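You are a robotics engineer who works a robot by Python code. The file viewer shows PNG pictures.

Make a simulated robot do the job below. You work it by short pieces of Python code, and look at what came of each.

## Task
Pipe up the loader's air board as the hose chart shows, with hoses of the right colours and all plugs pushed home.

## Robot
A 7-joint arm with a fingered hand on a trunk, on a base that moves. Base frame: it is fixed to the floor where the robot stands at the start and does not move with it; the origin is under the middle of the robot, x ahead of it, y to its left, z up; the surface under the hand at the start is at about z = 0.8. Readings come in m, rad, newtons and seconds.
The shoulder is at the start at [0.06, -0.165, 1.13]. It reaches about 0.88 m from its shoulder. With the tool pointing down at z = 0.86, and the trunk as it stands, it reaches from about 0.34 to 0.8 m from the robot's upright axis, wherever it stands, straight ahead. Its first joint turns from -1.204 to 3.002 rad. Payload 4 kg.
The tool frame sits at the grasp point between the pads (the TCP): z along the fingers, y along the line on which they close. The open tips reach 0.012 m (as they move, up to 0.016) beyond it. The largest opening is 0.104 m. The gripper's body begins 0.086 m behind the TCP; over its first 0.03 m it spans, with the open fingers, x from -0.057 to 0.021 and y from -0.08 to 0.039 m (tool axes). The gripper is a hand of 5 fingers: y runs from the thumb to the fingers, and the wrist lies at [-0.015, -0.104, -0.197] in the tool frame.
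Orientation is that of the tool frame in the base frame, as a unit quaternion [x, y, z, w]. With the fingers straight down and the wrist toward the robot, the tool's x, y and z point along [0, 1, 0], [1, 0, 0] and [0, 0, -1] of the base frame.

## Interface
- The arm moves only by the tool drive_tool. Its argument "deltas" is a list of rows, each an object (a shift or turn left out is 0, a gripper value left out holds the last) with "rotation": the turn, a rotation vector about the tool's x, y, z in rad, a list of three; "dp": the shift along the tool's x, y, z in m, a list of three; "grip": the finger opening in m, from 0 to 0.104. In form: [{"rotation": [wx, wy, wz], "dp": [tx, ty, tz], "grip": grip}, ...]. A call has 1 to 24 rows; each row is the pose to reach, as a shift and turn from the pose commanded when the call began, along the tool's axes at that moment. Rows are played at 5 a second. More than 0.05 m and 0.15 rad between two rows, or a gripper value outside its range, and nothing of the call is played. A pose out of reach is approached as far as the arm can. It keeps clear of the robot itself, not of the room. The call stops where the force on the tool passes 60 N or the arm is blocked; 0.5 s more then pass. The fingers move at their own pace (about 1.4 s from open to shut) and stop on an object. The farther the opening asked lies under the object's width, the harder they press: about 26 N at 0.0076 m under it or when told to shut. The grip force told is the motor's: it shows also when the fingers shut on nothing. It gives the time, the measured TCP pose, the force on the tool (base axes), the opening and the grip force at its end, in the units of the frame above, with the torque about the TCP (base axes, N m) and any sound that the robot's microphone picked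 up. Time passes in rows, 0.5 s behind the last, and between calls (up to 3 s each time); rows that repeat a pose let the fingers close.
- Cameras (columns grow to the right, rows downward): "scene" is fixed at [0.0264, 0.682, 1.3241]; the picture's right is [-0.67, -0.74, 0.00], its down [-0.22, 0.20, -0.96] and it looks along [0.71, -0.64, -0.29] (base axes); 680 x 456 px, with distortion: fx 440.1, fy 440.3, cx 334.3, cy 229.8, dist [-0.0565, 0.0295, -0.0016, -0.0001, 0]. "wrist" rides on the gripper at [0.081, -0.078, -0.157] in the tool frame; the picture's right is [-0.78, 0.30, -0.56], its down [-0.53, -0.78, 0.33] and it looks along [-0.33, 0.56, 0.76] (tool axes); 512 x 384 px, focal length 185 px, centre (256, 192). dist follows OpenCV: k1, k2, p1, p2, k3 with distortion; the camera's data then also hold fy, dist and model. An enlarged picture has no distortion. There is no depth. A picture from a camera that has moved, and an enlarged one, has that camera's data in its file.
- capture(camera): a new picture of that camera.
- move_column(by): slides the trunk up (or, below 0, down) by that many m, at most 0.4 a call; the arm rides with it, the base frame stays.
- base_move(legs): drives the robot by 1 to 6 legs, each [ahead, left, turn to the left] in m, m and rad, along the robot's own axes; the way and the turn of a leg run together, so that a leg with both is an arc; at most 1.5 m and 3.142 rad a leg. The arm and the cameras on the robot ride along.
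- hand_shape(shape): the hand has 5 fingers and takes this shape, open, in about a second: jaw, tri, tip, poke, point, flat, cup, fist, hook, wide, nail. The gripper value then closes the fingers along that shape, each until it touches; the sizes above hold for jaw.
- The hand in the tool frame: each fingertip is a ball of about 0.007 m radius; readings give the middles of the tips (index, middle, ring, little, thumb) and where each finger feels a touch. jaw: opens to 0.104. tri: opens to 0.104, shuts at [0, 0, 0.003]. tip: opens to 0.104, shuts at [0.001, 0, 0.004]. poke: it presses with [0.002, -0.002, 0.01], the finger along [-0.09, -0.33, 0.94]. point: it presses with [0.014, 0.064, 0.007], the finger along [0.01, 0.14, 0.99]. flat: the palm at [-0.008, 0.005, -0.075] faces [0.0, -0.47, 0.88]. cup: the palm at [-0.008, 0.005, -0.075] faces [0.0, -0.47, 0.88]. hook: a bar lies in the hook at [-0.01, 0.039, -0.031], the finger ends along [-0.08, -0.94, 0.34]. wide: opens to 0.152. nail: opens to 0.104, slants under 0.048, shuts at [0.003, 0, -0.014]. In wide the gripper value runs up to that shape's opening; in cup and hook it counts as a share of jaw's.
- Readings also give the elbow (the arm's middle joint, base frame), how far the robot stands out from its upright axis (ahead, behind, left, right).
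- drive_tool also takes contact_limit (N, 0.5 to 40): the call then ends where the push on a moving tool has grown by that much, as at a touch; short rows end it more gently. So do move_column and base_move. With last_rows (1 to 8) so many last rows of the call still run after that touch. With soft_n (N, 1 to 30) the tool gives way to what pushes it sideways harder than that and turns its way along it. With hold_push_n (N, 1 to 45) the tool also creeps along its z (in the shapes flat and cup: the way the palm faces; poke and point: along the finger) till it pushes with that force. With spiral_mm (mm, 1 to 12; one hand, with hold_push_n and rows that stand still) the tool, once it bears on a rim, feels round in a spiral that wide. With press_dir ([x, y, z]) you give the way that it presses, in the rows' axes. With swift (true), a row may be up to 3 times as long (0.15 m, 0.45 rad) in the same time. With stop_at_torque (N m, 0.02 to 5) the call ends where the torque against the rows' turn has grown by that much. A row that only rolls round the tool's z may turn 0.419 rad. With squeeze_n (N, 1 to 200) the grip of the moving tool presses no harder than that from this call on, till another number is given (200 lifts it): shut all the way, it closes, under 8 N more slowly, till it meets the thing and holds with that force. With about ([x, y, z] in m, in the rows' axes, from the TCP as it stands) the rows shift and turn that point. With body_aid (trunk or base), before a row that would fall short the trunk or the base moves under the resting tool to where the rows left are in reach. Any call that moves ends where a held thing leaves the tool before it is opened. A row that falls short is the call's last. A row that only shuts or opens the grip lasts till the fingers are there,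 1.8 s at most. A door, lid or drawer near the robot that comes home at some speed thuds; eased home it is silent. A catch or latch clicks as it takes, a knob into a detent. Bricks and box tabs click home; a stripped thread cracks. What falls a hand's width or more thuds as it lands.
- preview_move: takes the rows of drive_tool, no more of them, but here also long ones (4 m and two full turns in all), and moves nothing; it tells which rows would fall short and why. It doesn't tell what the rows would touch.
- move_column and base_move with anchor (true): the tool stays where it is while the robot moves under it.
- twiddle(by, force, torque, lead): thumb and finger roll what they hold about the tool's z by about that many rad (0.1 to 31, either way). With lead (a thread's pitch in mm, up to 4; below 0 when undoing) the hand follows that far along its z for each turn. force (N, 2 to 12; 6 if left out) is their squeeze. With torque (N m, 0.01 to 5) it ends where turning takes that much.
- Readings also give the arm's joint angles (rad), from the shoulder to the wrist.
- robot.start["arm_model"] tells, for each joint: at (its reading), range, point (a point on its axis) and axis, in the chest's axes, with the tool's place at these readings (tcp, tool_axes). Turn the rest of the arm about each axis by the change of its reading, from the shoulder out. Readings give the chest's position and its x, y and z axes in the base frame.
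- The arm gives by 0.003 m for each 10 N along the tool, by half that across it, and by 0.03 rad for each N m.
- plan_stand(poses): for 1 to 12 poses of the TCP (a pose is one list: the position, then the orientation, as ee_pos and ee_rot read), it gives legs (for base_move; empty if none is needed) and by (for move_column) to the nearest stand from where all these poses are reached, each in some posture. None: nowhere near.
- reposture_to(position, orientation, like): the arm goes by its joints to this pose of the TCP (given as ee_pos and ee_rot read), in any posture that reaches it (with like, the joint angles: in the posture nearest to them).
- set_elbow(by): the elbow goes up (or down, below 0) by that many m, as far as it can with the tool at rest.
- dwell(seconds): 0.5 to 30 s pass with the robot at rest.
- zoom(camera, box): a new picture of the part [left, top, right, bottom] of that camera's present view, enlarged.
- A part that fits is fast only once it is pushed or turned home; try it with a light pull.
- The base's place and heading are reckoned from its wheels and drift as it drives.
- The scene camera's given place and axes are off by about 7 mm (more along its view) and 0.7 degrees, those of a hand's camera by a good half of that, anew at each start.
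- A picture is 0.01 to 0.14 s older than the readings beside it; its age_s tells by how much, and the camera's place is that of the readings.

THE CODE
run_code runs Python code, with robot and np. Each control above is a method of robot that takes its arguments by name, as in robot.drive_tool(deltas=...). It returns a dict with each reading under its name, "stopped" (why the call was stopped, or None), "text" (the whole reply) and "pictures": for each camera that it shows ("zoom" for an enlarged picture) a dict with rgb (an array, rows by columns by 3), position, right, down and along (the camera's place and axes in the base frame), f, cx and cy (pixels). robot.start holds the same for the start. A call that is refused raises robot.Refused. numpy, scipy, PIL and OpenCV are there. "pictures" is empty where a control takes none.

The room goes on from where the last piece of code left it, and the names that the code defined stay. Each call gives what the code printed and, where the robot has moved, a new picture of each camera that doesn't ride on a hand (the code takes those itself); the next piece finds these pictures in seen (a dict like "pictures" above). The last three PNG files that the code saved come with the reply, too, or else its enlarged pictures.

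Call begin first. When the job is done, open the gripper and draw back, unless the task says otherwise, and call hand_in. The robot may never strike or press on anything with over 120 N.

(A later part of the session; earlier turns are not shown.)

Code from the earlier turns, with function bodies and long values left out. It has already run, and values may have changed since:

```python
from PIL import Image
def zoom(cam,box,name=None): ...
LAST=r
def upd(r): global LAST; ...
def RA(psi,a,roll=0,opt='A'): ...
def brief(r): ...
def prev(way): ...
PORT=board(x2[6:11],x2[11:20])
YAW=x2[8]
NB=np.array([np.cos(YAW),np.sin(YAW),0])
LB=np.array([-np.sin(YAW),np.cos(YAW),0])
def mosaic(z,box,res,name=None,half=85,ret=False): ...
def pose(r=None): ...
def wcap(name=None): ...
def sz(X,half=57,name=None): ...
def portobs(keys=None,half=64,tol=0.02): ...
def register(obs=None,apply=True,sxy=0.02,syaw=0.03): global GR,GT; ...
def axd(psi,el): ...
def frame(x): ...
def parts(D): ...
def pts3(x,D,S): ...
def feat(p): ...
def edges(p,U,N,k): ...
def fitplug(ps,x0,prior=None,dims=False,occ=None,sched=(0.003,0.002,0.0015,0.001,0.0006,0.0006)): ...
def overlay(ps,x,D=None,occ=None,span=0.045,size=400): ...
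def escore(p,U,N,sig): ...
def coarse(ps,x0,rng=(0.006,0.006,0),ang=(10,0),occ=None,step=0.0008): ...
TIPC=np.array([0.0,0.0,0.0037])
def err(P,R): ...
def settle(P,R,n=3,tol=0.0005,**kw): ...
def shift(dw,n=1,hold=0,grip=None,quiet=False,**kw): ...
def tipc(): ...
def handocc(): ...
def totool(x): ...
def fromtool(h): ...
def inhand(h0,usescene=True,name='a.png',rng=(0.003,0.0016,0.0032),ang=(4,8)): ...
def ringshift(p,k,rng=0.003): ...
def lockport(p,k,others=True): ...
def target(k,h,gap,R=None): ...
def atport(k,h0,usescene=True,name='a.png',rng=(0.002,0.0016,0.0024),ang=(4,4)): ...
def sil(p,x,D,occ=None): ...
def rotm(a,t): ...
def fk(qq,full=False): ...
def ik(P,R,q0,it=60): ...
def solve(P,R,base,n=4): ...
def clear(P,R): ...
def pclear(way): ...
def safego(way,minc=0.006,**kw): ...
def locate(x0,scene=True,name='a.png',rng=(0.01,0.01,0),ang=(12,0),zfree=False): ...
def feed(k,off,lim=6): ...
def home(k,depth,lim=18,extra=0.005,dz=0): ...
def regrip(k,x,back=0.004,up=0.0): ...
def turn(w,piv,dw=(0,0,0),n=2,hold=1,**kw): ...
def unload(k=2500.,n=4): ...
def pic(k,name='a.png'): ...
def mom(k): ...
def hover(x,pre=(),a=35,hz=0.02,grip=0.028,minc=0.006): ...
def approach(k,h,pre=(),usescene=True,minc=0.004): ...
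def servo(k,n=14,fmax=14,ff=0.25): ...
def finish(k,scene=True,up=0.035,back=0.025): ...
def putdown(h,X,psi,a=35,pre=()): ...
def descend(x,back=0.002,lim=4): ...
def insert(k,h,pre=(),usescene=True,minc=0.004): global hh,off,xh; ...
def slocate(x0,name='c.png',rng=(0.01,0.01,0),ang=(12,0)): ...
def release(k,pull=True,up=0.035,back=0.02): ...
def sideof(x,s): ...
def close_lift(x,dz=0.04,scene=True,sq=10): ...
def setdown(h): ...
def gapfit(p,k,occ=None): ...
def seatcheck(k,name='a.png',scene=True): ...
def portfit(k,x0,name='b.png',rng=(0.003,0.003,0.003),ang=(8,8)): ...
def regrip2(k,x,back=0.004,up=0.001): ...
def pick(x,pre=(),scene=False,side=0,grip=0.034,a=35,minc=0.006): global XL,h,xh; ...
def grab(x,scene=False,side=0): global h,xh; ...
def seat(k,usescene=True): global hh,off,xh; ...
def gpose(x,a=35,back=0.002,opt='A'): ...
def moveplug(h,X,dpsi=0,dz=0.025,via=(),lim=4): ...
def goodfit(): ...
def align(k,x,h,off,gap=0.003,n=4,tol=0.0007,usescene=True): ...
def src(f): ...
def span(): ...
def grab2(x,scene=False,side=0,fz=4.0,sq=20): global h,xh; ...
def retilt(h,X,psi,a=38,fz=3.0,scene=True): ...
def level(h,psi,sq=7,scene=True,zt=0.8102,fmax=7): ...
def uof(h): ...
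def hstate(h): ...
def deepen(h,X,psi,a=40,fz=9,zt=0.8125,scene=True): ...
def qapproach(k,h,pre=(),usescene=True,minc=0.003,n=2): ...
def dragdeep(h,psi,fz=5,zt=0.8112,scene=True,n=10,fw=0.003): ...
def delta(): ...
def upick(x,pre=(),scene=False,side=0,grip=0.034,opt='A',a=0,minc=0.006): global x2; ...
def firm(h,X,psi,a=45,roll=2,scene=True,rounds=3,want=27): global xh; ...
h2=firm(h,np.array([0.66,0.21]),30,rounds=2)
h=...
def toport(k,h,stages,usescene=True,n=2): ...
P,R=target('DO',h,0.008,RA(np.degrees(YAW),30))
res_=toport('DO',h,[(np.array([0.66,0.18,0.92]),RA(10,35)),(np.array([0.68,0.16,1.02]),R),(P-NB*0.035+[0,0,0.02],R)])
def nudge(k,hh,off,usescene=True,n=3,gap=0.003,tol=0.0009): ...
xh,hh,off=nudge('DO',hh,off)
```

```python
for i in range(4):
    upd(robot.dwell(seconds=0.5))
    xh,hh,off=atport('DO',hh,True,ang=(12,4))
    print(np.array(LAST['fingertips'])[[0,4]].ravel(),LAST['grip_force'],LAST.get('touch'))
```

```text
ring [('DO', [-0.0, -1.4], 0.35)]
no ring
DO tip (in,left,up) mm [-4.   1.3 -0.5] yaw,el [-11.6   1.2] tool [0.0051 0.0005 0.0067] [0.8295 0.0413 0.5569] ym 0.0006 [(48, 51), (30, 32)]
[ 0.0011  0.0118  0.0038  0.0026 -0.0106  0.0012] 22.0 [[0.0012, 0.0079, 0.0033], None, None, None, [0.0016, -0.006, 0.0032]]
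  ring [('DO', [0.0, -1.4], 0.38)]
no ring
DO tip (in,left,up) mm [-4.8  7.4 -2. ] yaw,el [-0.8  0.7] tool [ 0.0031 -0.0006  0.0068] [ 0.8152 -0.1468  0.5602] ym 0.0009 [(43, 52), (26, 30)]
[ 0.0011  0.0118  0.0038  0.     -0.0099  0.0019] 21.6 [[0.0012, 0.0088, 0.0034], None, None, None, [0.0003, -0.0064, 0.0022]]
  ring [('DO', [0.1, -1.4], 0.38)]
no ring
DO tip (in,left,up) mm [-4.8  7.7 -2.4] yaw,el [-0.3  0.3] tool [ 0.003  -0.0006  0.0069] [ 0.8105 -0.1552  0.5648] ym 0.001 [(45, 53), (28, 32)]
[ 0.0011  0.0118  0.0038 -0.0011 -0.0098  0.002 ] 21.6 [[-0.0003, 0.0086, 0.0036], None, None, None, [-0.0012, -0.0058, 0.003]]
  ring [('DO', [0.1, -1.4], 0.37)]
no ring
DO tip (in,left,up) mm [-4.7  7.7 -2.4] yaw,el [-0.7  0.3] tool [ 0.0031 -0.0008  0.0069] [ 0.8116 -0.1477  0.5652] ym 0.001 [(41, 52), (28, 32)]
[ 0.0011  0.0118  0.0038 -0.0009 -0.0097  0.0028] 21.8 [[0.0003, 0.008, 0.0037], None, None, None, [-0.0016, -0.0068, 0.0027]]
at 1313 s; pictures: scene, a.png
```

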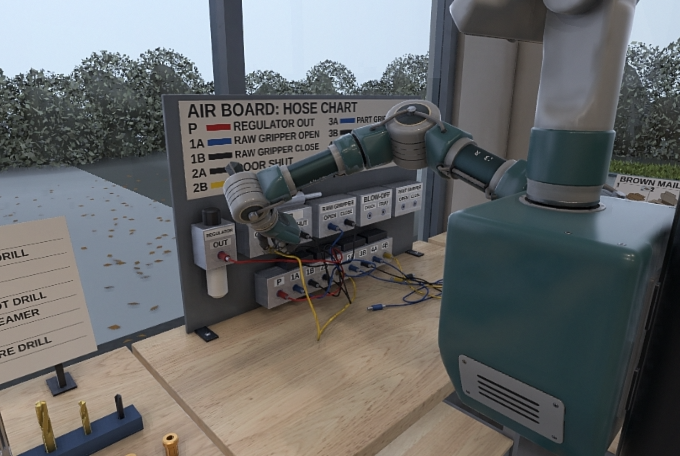

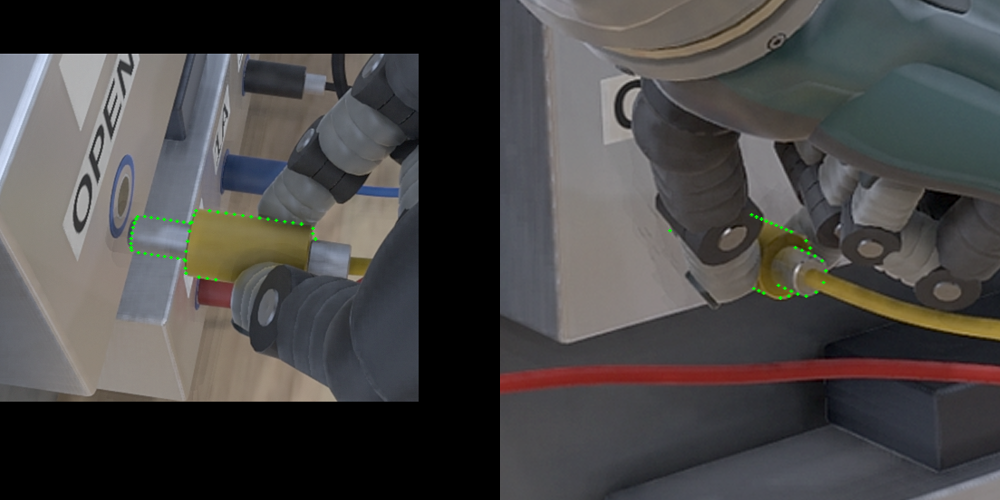

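```python
upd(robot.drive_tool(deltas=[{'grip':0.0}]*2,squeeze_n=200))
for i in range(6):
    upd(robot.dwell(seconds=0.5))
    xh,hh,off=atport('DO',hh,True,ang=(12,4))
    print(np.array(LAST['fingertips'])[[0,4]].ravel(),LAST['grip_force'],delta())
```

```text
ring [('DO', [0.1, -1.4], 0.37)]
no ring
DO tip (in,left,up) mm [-4.4  7.  -1.6] yaw,el [-2.3  0.9] tool [ 0.0037 -0.0009  0.0067] [ 0.8204 -0.1212  0.5588] ym 0.0008 [(46, 52), (25, 29)]
[ 0.0011  0.0118  0.0038 -0.0004 -0.0102  0.003 ] 25.7 [ 0.2  0.3 -1. ]
  ring [('DO', [0.1, -1.4], 0.37)]
no ring
DO tip (in,left,up) mm [-4.4  7.  -1.7] yaw,el [-2.1  0.8] tool [ 0.0036 -0.0008  0.0068] [ 0.8196 -0.1233  0.5596] ym 0.0008 [(46, 52), (25, 30)]
[ 0.0011  0.0118  0.0038 -0.0004 -0.0102  0.003 ] 26.1 [0.4 0.1 0.1]
  ring [('DO', [0.1, -1.4], 0.38)]
no ring
DO tip (in,left,up) mm [-4.4  7.  -1.8] yaw,el [-2.1  0.8] tool [ 0.0037 -0.0008  0.0068] [ 0.8194 -0.1231  0.5598] ym 0.0008 [(46, 52), (25, 30)]
[ 0.0011  0.0118  0.0038 -0.0004 -0.0102  0.003 ] 26.3 [ 0.2 -0.  -0.1]
  ring [('DO', [0.0, -1.3], 0.34)]
no ring
DO tip (in,left,up) mm [-3.7 -1.6  0.6] yaw,el [-16.5   2.3] tool [0.0063 0.0011 0.0066] [0.8342 0.126  0.5369] ym 0.0009 [(44, 50), (32, 34)]
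[ 0.0011  0.0118  0.0038  0.005  -0.01    0.0019] 26.0 [-0.9 -0.1 -0.3]
  ring [('DO', [0.0, -1.3], 0.36)]
no ring
DO tip (in,left,up) mm [-4.  -0.4  0.4] yaw,el [-14.8   2.2] tool [0.0058 0.0007 0.0064] [0.8353 0.0972 0.5411] ym 0.0008 [(45, 50), (32, 33)]
[ 0.0011  0.0118  0.0038  0.0042 -0.0102  0.0019] 26.0 [-0.4  0.7  0.1]
  ring [('DO', [0.0, -1.3], 0.35)]
no ring
DO tip (in,left,up) mm [-4.  -0.3  0.6] yaw,el [-14.9   2.3] tool [0.0059 0.0006 0.0063] [0.836  0.0993 0.5397] ym 0.0008 [(46, 50), (30, 33)]
[ 0.0011  0.0118  0.0038  0.0042 -0.0102  0.0019] 26.2 [-0.8 -0.2  0.1]
at 1316 s; pictures: scene, a.png
```

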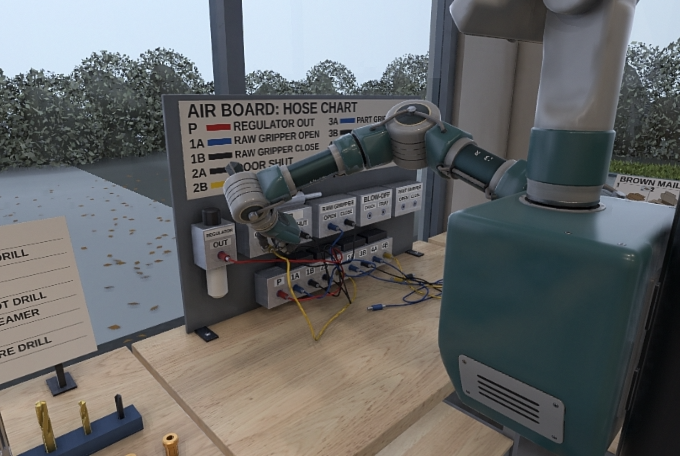

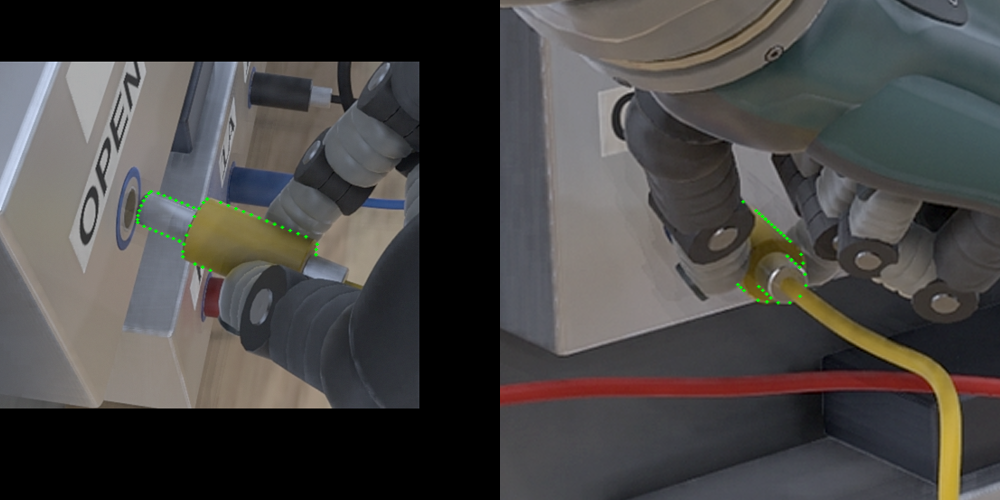

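```python
def thx(): return LAST['fingertips'][4][0]
def waitA(thr=0.0015,fresh=True,n=24):
    seenB=not fresh;log=[]
    for i in range(n):
        upd(robot.dwell(seconds=0.5));log.append(round(thx()*1000,1))
        if thx()>0.003: seenB=True
        if thx()<thr and seenB: break
    print('thumb x',log);return thx()<thr
shift(-LB*0.007+[0,0,0.0017]+NB*0.001,n=2,hold=1,quiet=True,contact_limit=5)
hA=(np.array([0.0036,-0.0008,0.0068]),np.array([0.8196,-0.1233,0.5596]))
for j in range(3):
    waitA();upd(robot.dwell(seconds=0.5))
    xh,hh,off=atport('DO',hA,True,ang=(8,4));print(thx())
    if thx()>0.0015: continue
    if np.hypot(off[1],off[2])<0.0009: break
    shift(-0.9*(LB*off[1]+np.array([0,0,off[2]])),n=1,hold=1,quiet=True,contact_limit=5)
```

```text
thumb x [-9.9, 0.5, 9.4, 8.2, -6.9]
  ring [('DO', [0.6, -0.9], 0.39)]
  ring [('DO', [-0.1, -0.1], 0.16)]
DO tip (in,left,up) mm [-3.4  2.5  1.3] yaw,el [3.9 1.8] tool [ 0.0032 -0.0011  0.0069] [ 0.8139 -0.2264  0.5351] ym 0.0004 [(16, 53), (25, 36)]
-0.0083
thumb x [8.2, -10.0]
  ring [('DO', [0.9, -2.4], 0.35)]
  ring [('DO', [-0.3, 0.3], 0.34)]
DO tip (in,left,up) mm [-2.9  4.  -1. ] yaw,el [10.4 -1.7] tool [ 0.0045 -0.0015  0.0051] [ 0.7518 -0.3349  0.568 ] ym -0.0009 [(17, 55), (22, 35)]
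-0.0084
thumb x [-4.8, -4.8, -1.8, 8.1, 7.3, -0.5]
  ring [('DO', [1.5, -0.3], 0.41)]
  ring [('DO', [-0.1, 0.2], 0.41)]
DO tip (in,left,up) mm [-6.2  0.7 -2. ] yaw,el [10.  -1.5] tool [ 0.0017 -0.002   0.0066] [ 0.7571 -0.3293  0.5642] ym 0.0005 [(30, 53), (30, 42)]
-0.0054
at 1331 s; pictures: scene, a.png
```

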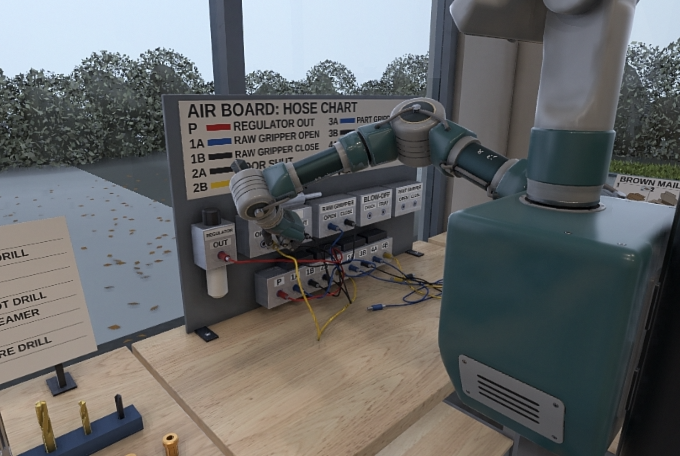

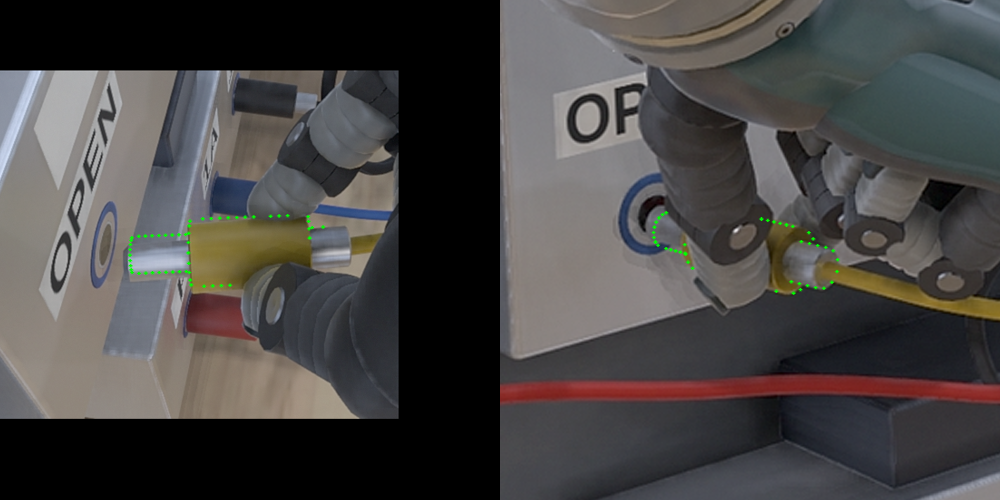

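```python
upd(robot.drive_tool(deltas=[{'grip':0.0}]*1,squeeze_n=13))
log=[]
for i in range(12):
    upd(robot.dwell(seconds=0.5));log.append((round(thx()*1000,1),LAST['grip_force'],None if delta() is None else delta()[2]))
    if LAST['grip_force']<8: break
print(log)
xh,hh,off=atport('DO',hA,True,rng=(0.003,0.0024,0.0024),ang=(16,4));hstate(hh)
```

```text
[(0.7, 12.9, np.float64(-0.1)), (5.4, 13.0, np.float64(-1.2)), (4.3, 13.4, np.float64(-0.0)), (0.3, 12.8, np.float64(-0.6)), (1.1, 13.0, np.float64(-0.3)), (1.1, 12.2, np.float64(-0.7)), (2.0, 12.9, np.float64(-0.5)), (4.0, 13.1, np.float64(-1.0)), (2.4, 12.9, np.float64(-0.3)), (2.4, 12.6, np.float64(-0.3)), (2.4, 12.9, np.float64(-0.1)), (2.4, 13.1, np.float64(-0.3))]
  ring [('DO', [-0.2, -0.6], 0.27)]
  ring [('DO', [-0.3, 0.2], 0.38)]
DO tip (in,left,up) mm [-1.9 -9.8  8.3] yaw,el [-8.1  8.2] tool [ 0.0078 -0.0005  0.0064] [ 0.8914 -0.0187  0.4529] ym 0.001 [(54, 58), (28, 29)]
offset 0.0001 span 0.0222 gf 13.1 reltilt 26.9 [[0.0026, 0.0079, 0.0038], None, None, None, [0.0029, -0.0063, 0.003]]
at 1339 s; pictures: scene, a.png
```

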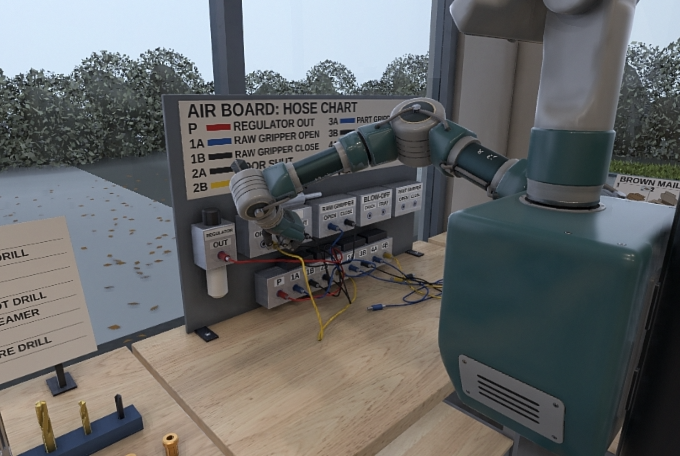

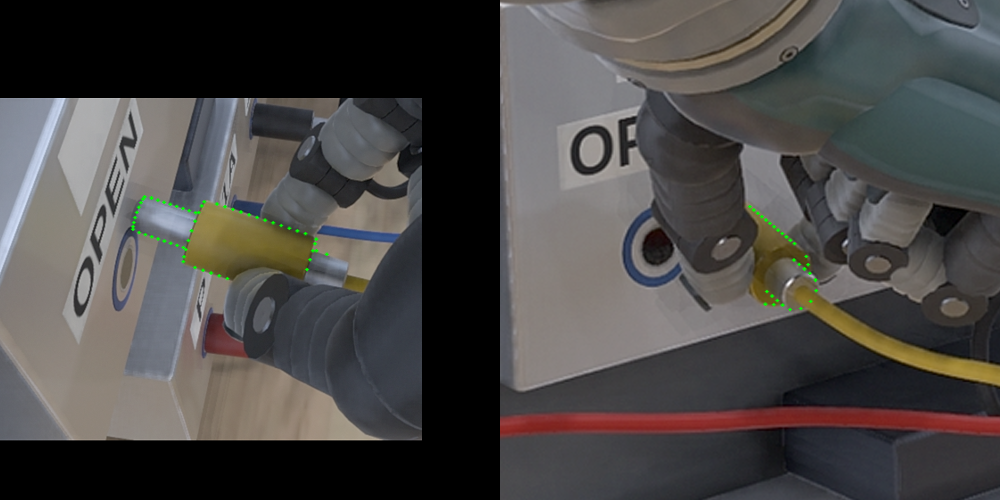

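```python
shift(-NB*0.003,n=1,hold=0,quiet=True)
P,R=target('DO',hh,0.005,RA(np.degrees(YAW),28))
r=safego([(P,R),(P,R)],ds=0.006,contact_limit=5,minc=0.003,quiet=True)
xh,hh,off=atport('DO',hh,True,ang=(8,4));print(thx())
if np.hypot(off[1],off[2])>0.0009:
    xh,hh,off=nudge('DO',hh,off,n=3)
hstate(hh);print(thx())
if np.hypot(off[1],off[2])<0.001 and abs(xh[3]-YAW)<0.12:
    feed('DO',off,lim=4)
    xh,hh,off=atport('DO',hh,True,rng=(0.003,0.0016,0.0016),ang=(4,0),name='b.png');hstate(hh)
```

```text
clear (0.0462, 'pip-face')
  ring [('DO', [0.7, -1.8], 0.27)]
  ring [('DO', [-0.3, 0.3], 0.31)]
DO tip (in,left,up) mm [-4.   1.1 -0.2] yaw,el [-0.4 -0.2] tool [ 0.0074 -0.0013  0.0047] [ 0.8917 -0.0103  0.4525] ym 0.001 [(48, 57), (24, 33)]
0.0024
  ring [('DO', [-0.4, -0.4], 0.22)]
  ring [('DO', [-0.3, 0.3], 0.31)]
DO tip (in,left,up) mm [-3.8  0.4  0.1] yaw,el [0.  0.2] tool [ 0.0072 -0.0009  0.0047] [ 0.8936 -0.024   0.4482] ym 0.001 [(50, 56), (26, 32)]
offset 0.0013 span 0.0222 gf 12.5 reltilt 26.6 [[0.003, 0.0074, 0.0036], None, None, None, [0.0031, -0.0061, 0.0022]]
0.0024
t 1343.7 pos [0.8093, 0.1458, 0.991] F [-1.0, 1.2, 0.4] T [0.01, -0.02, 0.03] w 0.0092 gf 13.2 q [1.93, 0.166, -2.101, 1.306, -1.778, 1.611, -0.347] STOP stopped in row 9: the force on the tool changed by as much as was asked; the commanded pose now lies on the row's line, as far along as the tool got
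   > touch: [[0.0019, 0.0081, 0.0036], -, -, -, [0.0024, -0.0061, 0.003]]
   > stopped in row 9: the force on the tool changed by as much as was asked; the commanded pose now lies on the row's line, as far along as the tool got
tip depth by arm 4.6
  ring [('DO', [0.2, -1.7], 0.16)]
  ring [('DO', [-0.2, 0.3], 0.17)]
DO tip (in,left,up) mm [ 3.2 -0.3 -1.2] yaw,el [-0.2 -0.7] tool [0.0055 0.0001 0.005 ] [ 0.8863 -0.0181  0.4628] ym 0.0004 [(37, 41), (25, 29)]
offset 0.0002 span 0.0226 gf 13.2 reltilt 27.6 [[0.0019, 0.0081, 0.0036], None, None, None, [0.0024, -0.0061, 0.003]]
at 1344 s; pictures: scene, a.png, b.png
```

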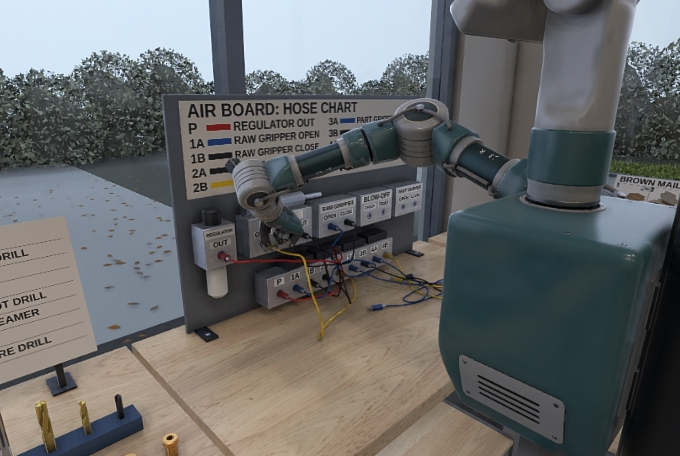

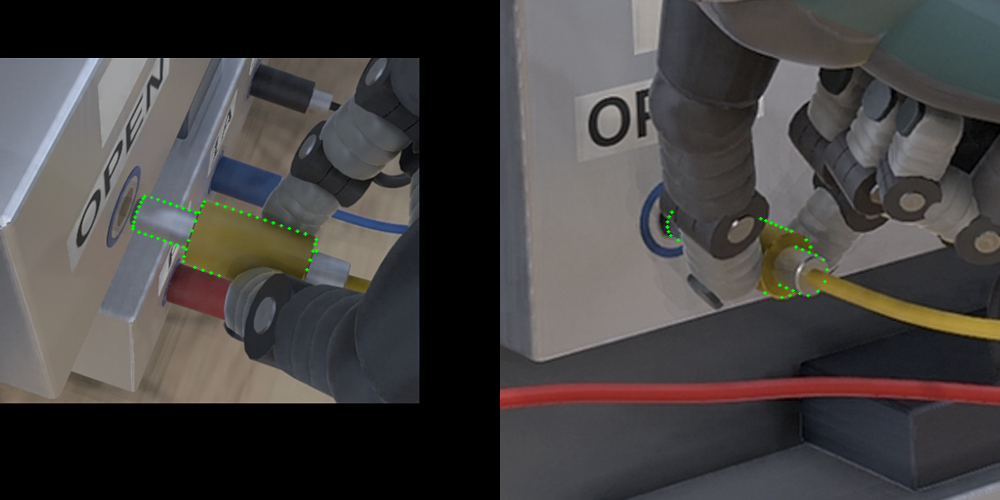

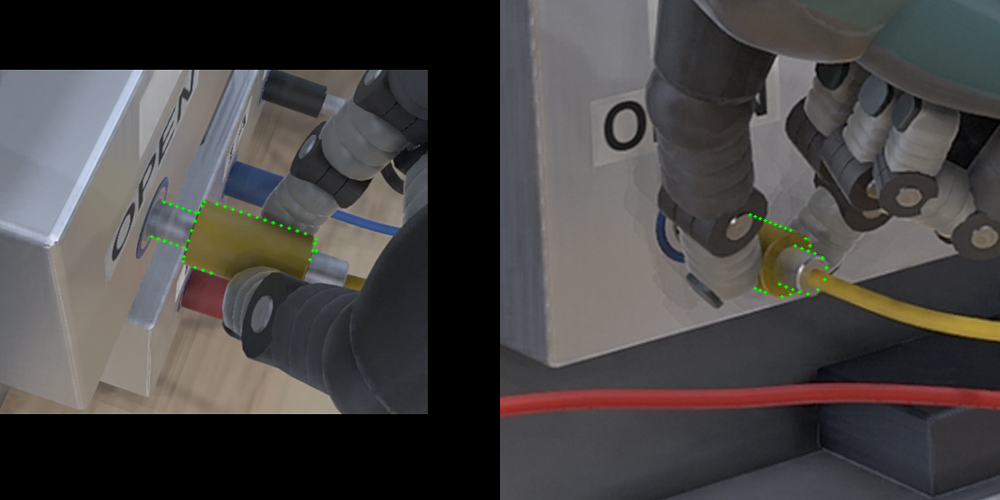

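```python
sn=servo('DO',n=2)
upd(robot.drive_tool(deltas=[{'grip':0.0}]*1,squeeze_n=24))
if not sn: sn=servo('DO')
pic('DO');print(sn)
```

```text
0 F [-3.7  0.8 -0.2] m [-0.    0.01  0.01] d [0.8 0.7 1.2] gf 13.0 tips [  1  12   4   2 -11   3]  
1 F [-3.4  0.6  0.1] m [-0.02 -0.02 -0.  ] d [ 2.  -0.2  0.3] gf 13.4 tips [  1  12   4   2 -10   2]  
0 F [-5.1  1.   0.2] m [ 0.01 -0.02 -0.02] d [1.4 0.9 0.7] gf 24.0 tips [  1  12   4   2 -10   2]  
1 F [-8.1 -0.2  0.5] m [-0.02 -0.01 -0.02] d [ 2.2 -0.2  3. ] gf 23.6 tips [  1  12   4   1 -10   3]  
2 F [-9.3 -1.3  0.1] m [-0.04 -0.01 -0.03] d [ 3.1  0.6 -0.7] gf 24.3 tips [ 1 12  4  1 -9  2]  
3 F [-12.2  -2.3   1.2] m [-0.   -0.   -0.01] d [4.3 1.7 0.5] gf 24.4 tips [ 1 12  4  1 -9  2]  
4 F [-10.7  -2.6   1.6] m [-0.    0.02  0.04] d [8.3 0.7 1.2] gf 24.1 tips [ 1 12  4  1 -8  3] snap 
True
at 1349 s; pictures: scene, a.png
```

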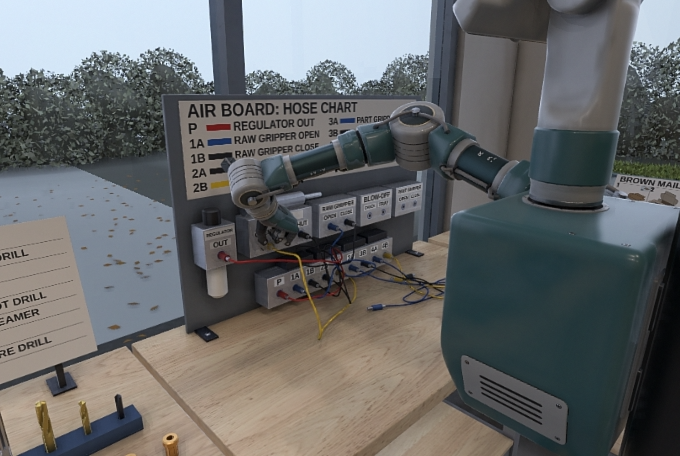

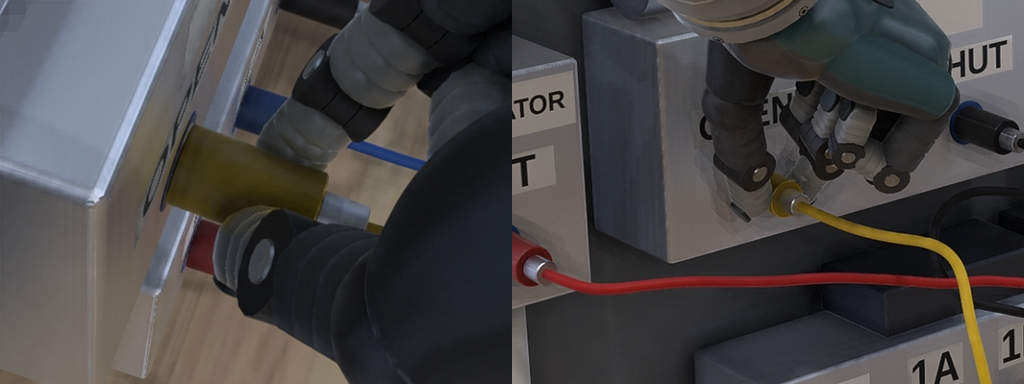

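```python
r=shift(NB*0.001,n=1,hold=1,quiet=True);print(r['ft_force'],r.get('heard'))
finish('DO',scene=True)
p=sz(PORT['DO']-NB*0.015,40,name='a.png')
```

```text
[-11.5, -3.5, 1.4] None
final push [-14.8, -4.0, 1.4]
unloaded [0.34, 0.17, 0.09]
pull N 3.3 moved mm -3.7
t 1359.5 pos [0.793, 0.1465, 1.0275] F [0.6, 0.5, -0.4] T [0.0, 0.03, 0.0] w 0.0281 gf 0.1 q [1.998, 0.188, -2.065, 1.367, -1.744, 1.669, -0.351]  
DO wrist gap mm 0.0 score 0.93 ring 0.26
DO scene gap mm -2.8 score 0.95 ring 0.3
at 1360 s; pictures: scene, c.png, a.png
```

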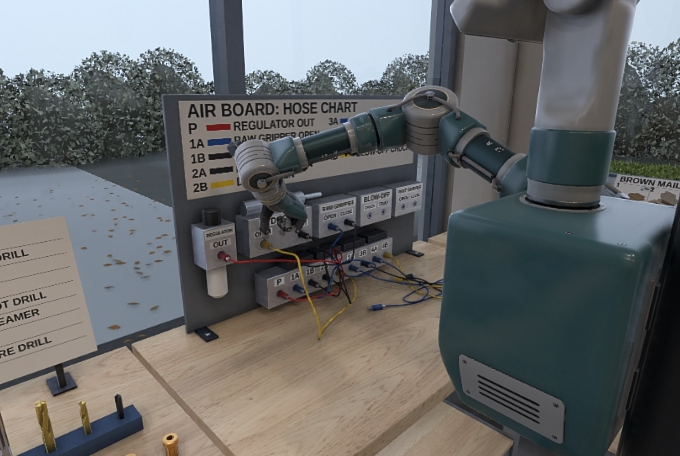

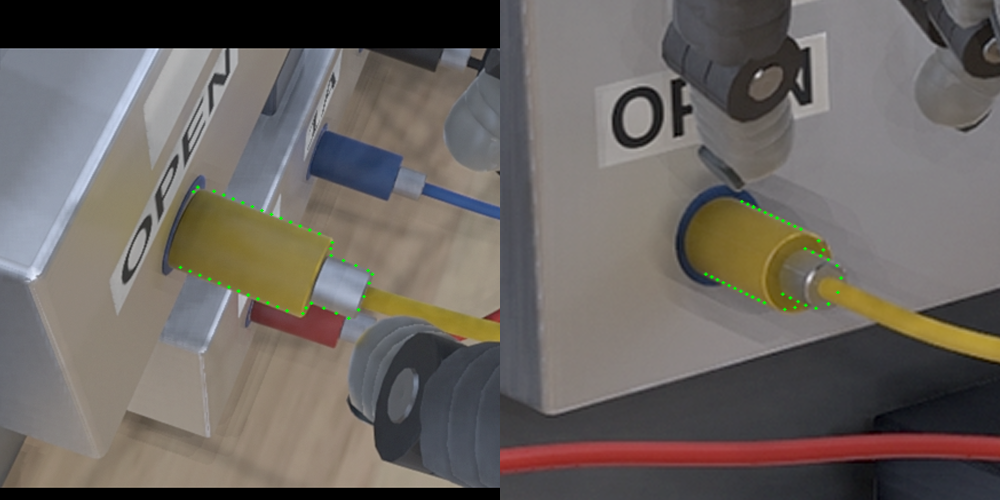

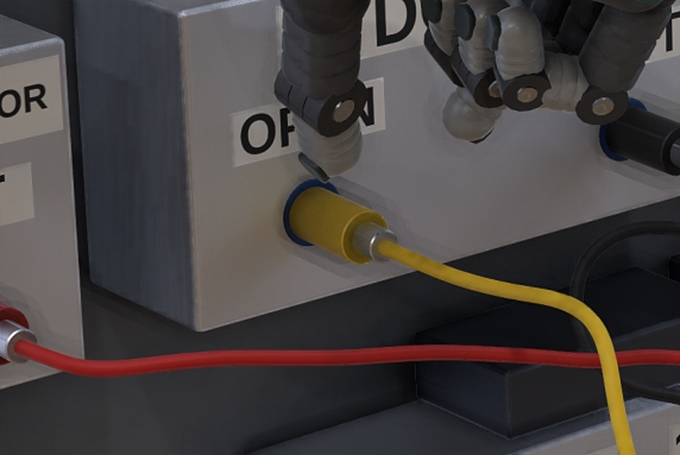

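```python
r=safego([(np.array([0.73,0.13,1.07]),RA(0,28)),(np.array([0.62,0.0,1.07]),RA(10,28))],grip=0.034)
r=upd(robot.base_move(legs=[[0,-0.21,0]]));brief(r);print(r['text'][:600])
upd(robot.dwell(seconds=1.0))
r=safego([(np.array([0.68,-0.30,1.03]),RA(5,35))])
upd(robot.dwell(seconds=1.0))
p0=wcap();Image.fromarray(p0['rgb']).resize((1024,768)).save('a.png')
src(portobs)
register()
```

```text
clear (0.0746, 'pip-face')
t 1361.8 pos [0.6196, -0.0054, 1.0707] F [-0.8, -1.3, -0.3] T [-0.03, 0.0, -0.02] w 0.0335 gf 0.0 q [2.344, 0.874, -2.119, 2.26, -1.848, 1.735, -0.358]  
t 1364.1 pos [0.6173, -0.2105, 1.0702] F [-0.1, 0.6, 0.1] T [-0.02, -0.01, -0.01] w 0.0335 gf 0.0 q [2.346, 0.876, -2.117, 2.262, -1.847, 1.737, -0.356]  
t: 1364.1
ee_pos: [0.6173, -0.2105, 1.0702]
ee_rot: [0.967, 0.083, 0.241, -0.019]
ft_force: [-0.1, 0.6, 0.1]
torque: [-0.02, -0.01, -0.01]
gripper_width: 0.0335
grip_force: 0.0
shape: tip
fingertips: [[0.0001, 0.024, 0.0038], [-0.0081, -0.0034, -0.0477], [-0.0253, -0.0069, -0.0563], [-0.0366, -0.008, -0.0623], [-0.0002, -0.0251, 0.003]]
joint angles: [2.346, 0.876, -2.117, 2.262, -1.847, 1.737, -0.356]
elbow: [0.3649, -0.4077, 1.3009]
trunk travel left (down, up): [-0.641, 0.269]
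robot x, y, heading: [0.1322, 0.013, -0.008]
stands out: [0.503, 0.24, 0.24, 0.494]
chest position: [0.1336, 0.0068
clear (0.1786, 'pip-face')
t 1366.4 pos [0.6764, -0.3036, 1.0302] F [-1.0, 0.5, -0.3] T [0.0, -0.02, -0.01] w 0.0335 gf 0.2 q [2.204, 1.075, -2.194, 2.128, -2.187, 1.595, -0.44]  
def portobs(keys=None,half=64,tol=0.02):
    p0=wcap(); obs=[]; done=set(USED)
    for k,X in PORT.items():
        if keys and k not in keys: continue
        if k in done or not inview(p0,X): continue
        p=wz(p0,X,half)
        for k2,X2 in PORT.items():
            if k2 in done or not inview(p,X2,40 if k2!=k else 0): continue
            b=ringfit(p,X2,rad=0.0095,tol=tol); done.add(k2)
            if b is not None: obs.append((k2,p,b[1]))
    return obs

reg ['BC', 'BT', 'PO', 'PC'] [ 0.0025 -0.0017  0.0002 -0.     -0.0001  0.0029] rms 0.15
at 1367 s; pictures: scene, a.png
```

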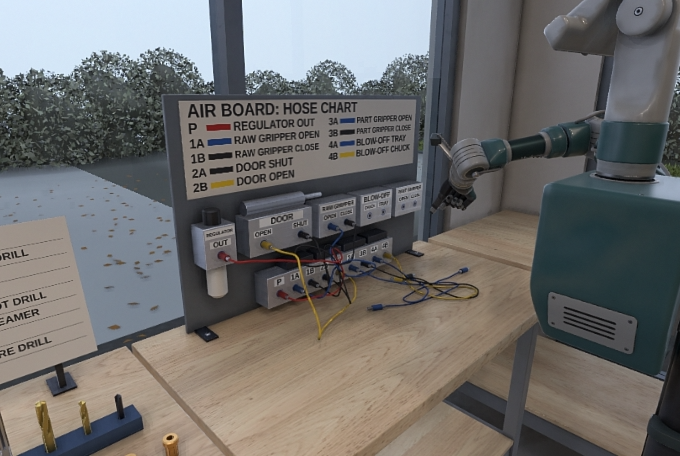

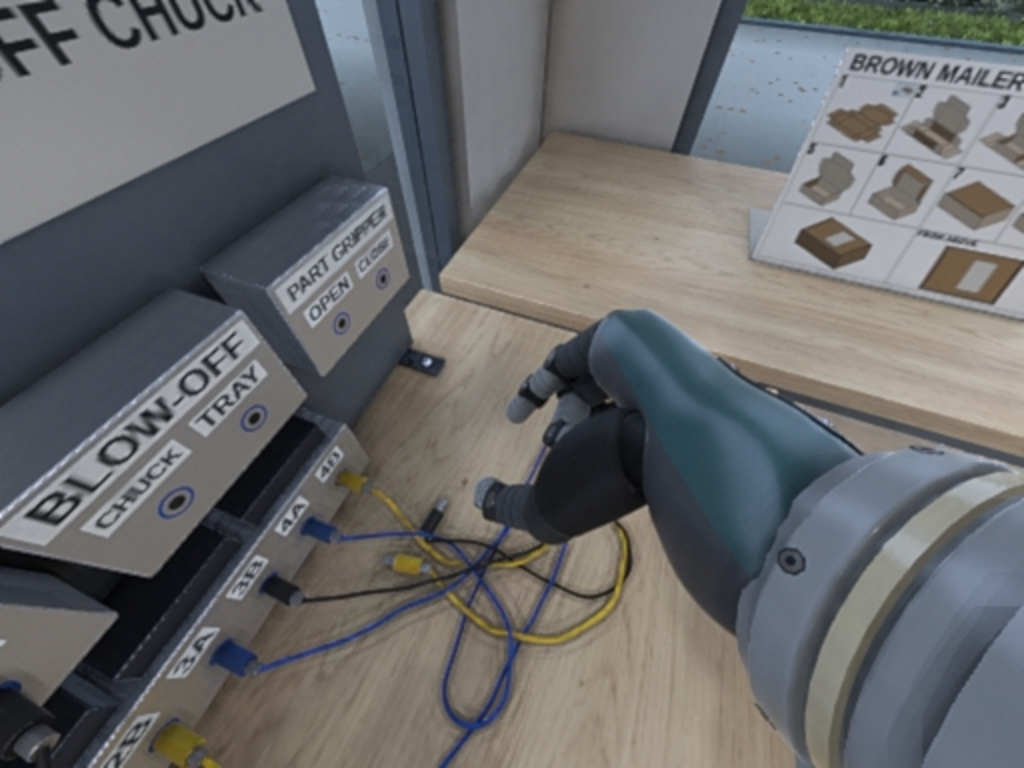

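```python
r=safego([(np.array([0.62,-0.36,1.03]),RA(62,12))])
upd(robot.dwell(seconds=1.0))
mosaic(0.805,(0.50,0.86,-0.52,-0.02),0.0005,name='a.png')
p=zoom('scene',[355,240,495,330]);Image.fromarray(p['rgb']).resize((1360,912),Image.LANCZOS).save('b.png')
```

```text
clear (0.1789, 'pip-face')
t 1369.7 pos [0.6162, -0.3625, 1.0303] F [1.1, 0.1, 0.7] T [0.01, 0.0, -0.01] w 0.0335 gf 0.1 q [2.299, 1.55, -2.061, 2.065, -1.904, 1.272, -2.039]
at 1371 s; pictures: scene, a.png, b.png
```

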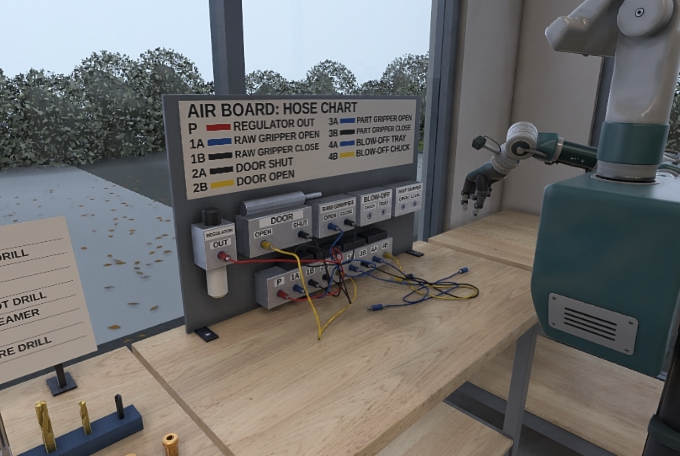

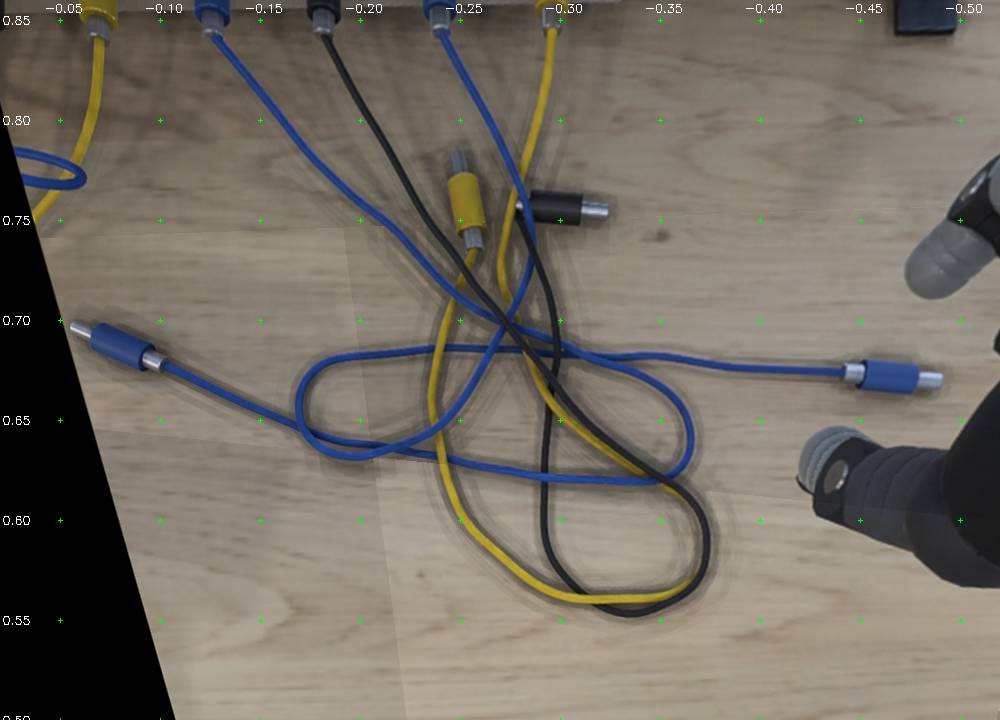

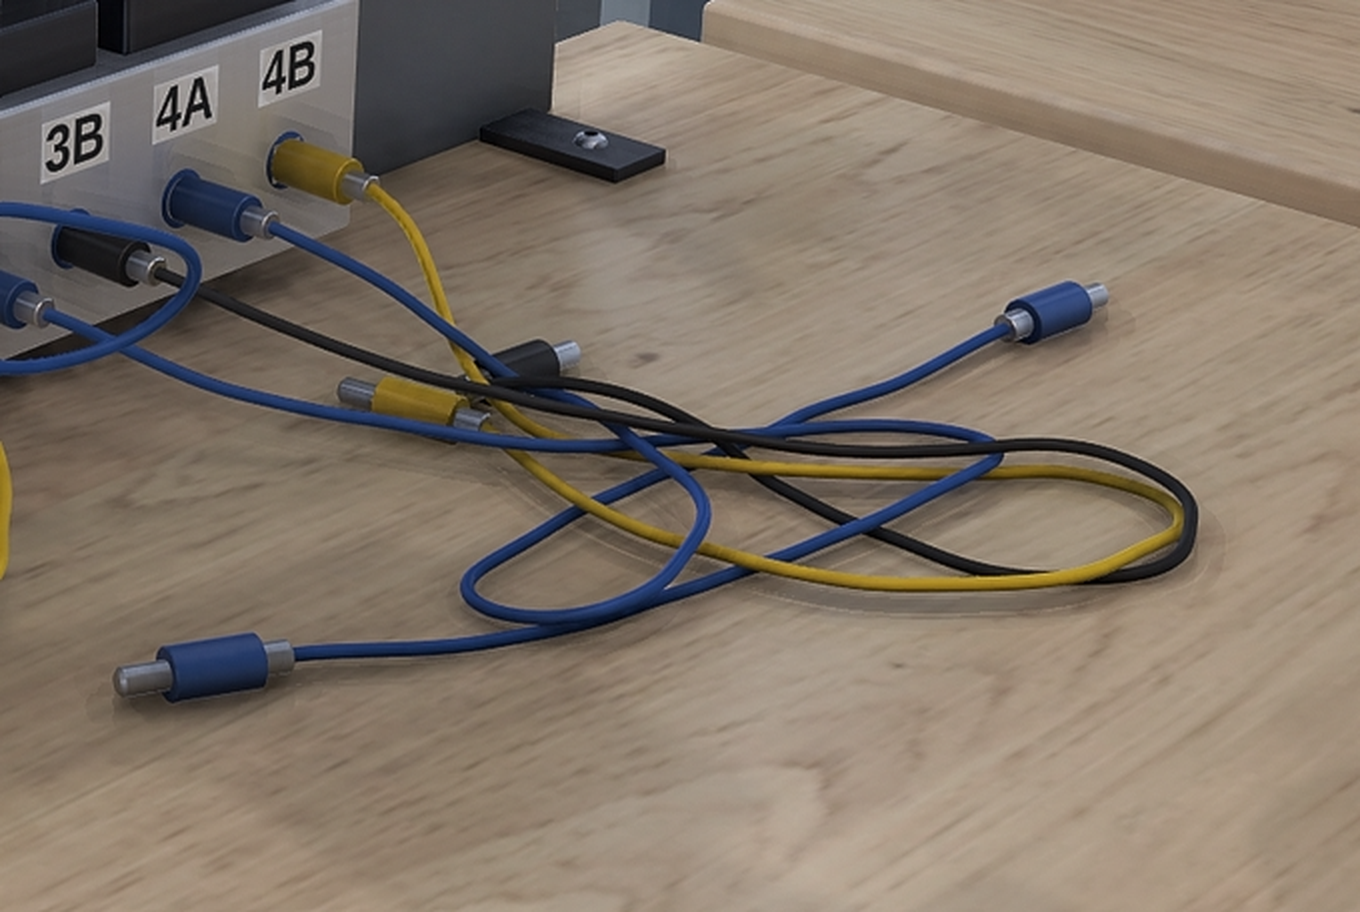

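```python
x=locate(np.r_[0.672,-0.463,0.807,np.radians(-95),0],scene=False,rng=(0.008,0.008,0),ang=(12,0),name='c.png')
xb=locate(np.r_[0.756,-0.298,0.807,np.radians(-95),0],scene=False,rng=(0.008,0.008,0),ang=(12,0),name=None)
xy=locate(np.r_[0.761,-0.252,0.807,np.radians(10),0],scene=False,rng=(0.008,0.008,0),ang=(12,0),name=None)
for a in (0,10,-10,-20):
    P,R=gpose(xb,a,opt='B');print('black B',a,clear(P,R))
for a in (0,10,20):
    P,R=gpose(xy,a);print('yellow A',a,clear(P,R))
P,R=gpose(x,0,opt='B');print(clear(P,R),prev([(P,R)]))
P,R=gpose(x,0,opt='A');print(clear(P,R))
```

```text
plug [ 0.6768 -0.461   0.807 ] [-95.1915  -0.3952] [(32, 38)]
plug [ 0.7602 -0.2941  0.807 ] [-94.0335  -0.4319] [(69, 80)]
plug [ 0.761  -0.2502  0.8068] [10.8289 -1.326 ] [(67, 71)]
black B 0 (-0.0052, 'pip-4B')
black B 10 (-0.0061, 'pip-4B')
black B -10 (-0.0011, 'pip-4B')
black B -20 (0.0045, 'pip-4B')
yellow A 0 (0.0025, 'cam-face')
yellow A 10 (0.0164, 'cam-RC')
yellow A 20 (0.0261, 'pip4-table')
(0.0347, 'pip-table') every row is in reach
(0.0156, 'wrist-face')
at 1371 s; pictures: scene, c.png
```

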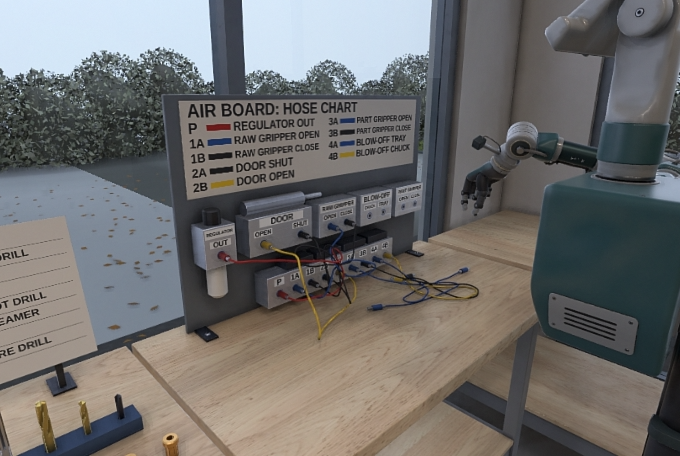

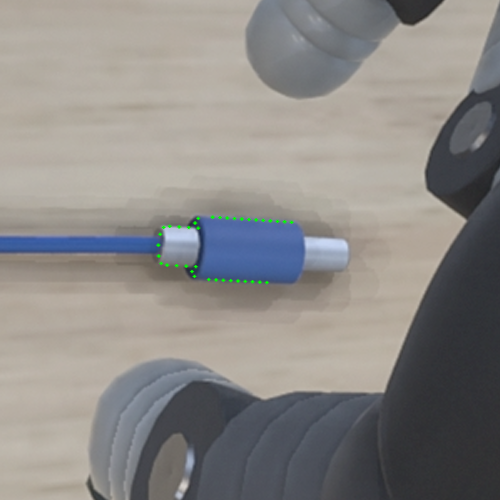

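```python
ok=upick(x,opt='B')
if ok:
    r=moveplug(h,np.array([0.575,-0.462]),dpsi=-22,dz=0.02)
    if r and not r['stopped']:
        x4=setdown(h)
```

```text
clear (0.0547, 'pip-table')
t 1373.7 pos [0.6712, -0.4631, 0.8307] F [0.1, 0.1, 0.3] T [0.01, 0.0, 0.01] w 0.0335 gf 0.1 q [1.84, 1.381, -2.238, 1.567, -1.817, 0.555, -2.684]  
plug [ 0.6772 -0.4583  0.8068] [-94.783   -1.0116] [(58, 60)]
tip-target along,left,up [-0.2 -3.1 -0. ] [0.27, -0.33, 2.87] 0.0312 [None, None, None, None, [0.0038, -0.0197, 0.0114]]
t 1380.8 pos [0.6721, -0.4593, 0.8131] F [-0.11, -0.05, 5.12] T [0.02, -0.05, 0.0] w 0.0079 gf 10.0 q [1.77, 1.365, -2.211, 1.559, -1.861, 0.511, -2.635]  
   > touch: [[0.0021, 0.0075, 0.007], -, -, -, [-0.0001, -0.0076, 0.003]]
t 1383.3 pos [0.6691, -0.4594, 0.8509] F [-0.6, 0.8, -0.6] T [-0.05, 0.01, -0.01] w 0.0084 gf 9.8 q [1.838, 1.414, -2.157, 1.604, -1.822, 0.635, -2.7]  
   > touch: [[0.0008, 0.0066, 0.0043], -, -, -, [0.0005, -0.0082, 0.0027]]
[ 0.0008  0.0095  0.0045  0.0005 -0.0126  0.003 ] span 0.022152877916875723
plug [ 0.6739 -0.459   0.8455] [-93.4596   0.0237] tool [-0.0026 -0.0007  0.0054] [-0.9994  0.0342  0.0038] ym -0.0016 [(23, 24)]
gf 20.6 u -0.00590179112089771
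offset 0.0019 span 0.021 gf 20.6 reltilt 0.2 [[0.0004, 0.0049, 0.0043], None, None, None, [-0.0003, -0.0079, 0.0033]]
[-0.5  0.6  0.4]
clear (0.0564, 'pip-table')
t 1389.6 pos [0.5721, -0.4613, 0.8313] F [0.4, 0.5, 0.6] T [0.0, 0.02, -0.02] w 0.0068 gf 19.9 q [1.785, 1.667, -2.126, 1.957, -2.327, 0.874, -2.042]  
   > touch: [[0.0, 0.0057, 0.0044], -, -, -, [0.0001, -0.008, 0.0026]]
t 1393.4 pos [0.5721, -0.4625, 0.8118] F [0.8, -0.1, 0.8] T [0.01, -0.02, 0.05] w 0.0068 gf 20.1 q [1.749, 1.644, -2.154, 1.932, -2.372, 0.824, -1.99] STOP stopped in row 8: the force on the tool changed by as much as was asked; the commanded pose now lies on the row's line, as far along as the tool got
   > touch: [[0.0009, 0.0053, 0.004], -, -, -, [0.0019, -0.0073, 0.0024]]
   > stopped in row 8: the force on the tool changed by as much as was asked; the commanded pose now lies on the row's line, as far along as the tool got
plug [ 0.5752 -0.4599  0.807 ] [-122.7698   -0.3081] [(44, 46)]
at 1396 s; pictures: scene, a.png, b.png
```

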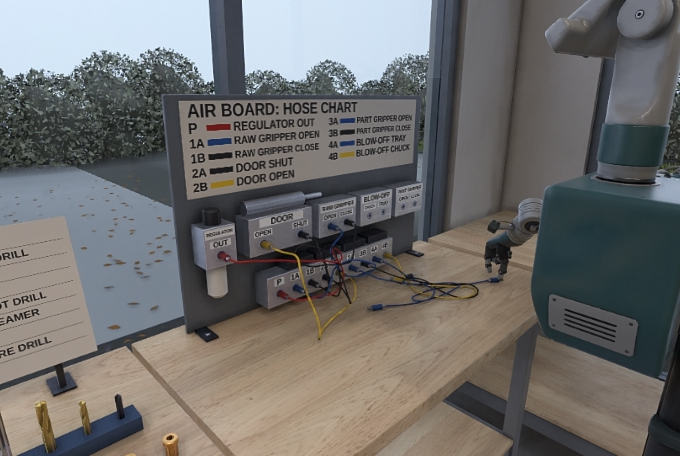

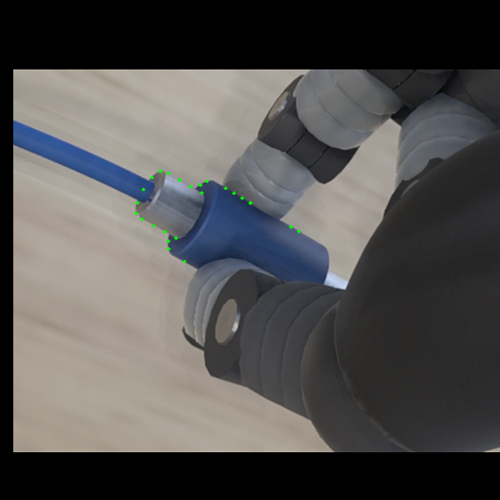

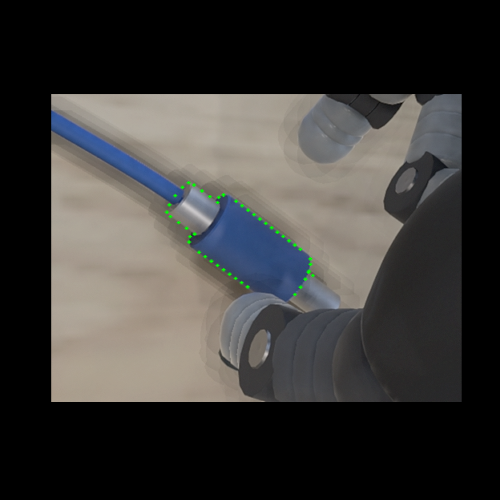

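```python
shift([0,0,0.06],n=3,quiet=True)
for psi in (86,76,66):
  for a in (15,25,30):
    R=RA(psi,a);P=xb[:3]+0.003*axd(xb[3],0)-R@TIPC
    print(psi,a,clear(P,R),prev([(P+[-0.04,-0.04,0.08],R),(P,R)])[:90])
```

```text
86 15 (0.0056, 'pip-4B') every row is in reach
86 25 (0.0118, 'pip-4B') every row is in reach
86 30 (0.015, 'pip-4B') every row is in reach
76 15 (0.0117, 'pip-4B') every row is in reach
76 25 (0.0182, 'pip-4B') every row is in reach
76 30 (0.0165, 'pip4-table') every row is in reach
66 15 (0.0179, 'pip-4B') every row is in reach
66 25 (0.0215, 'pip4-table') every row is in reach
66 30 (0.0165, 'pip4-table') every row is in reach
at 1398 s; pictures: scene
```

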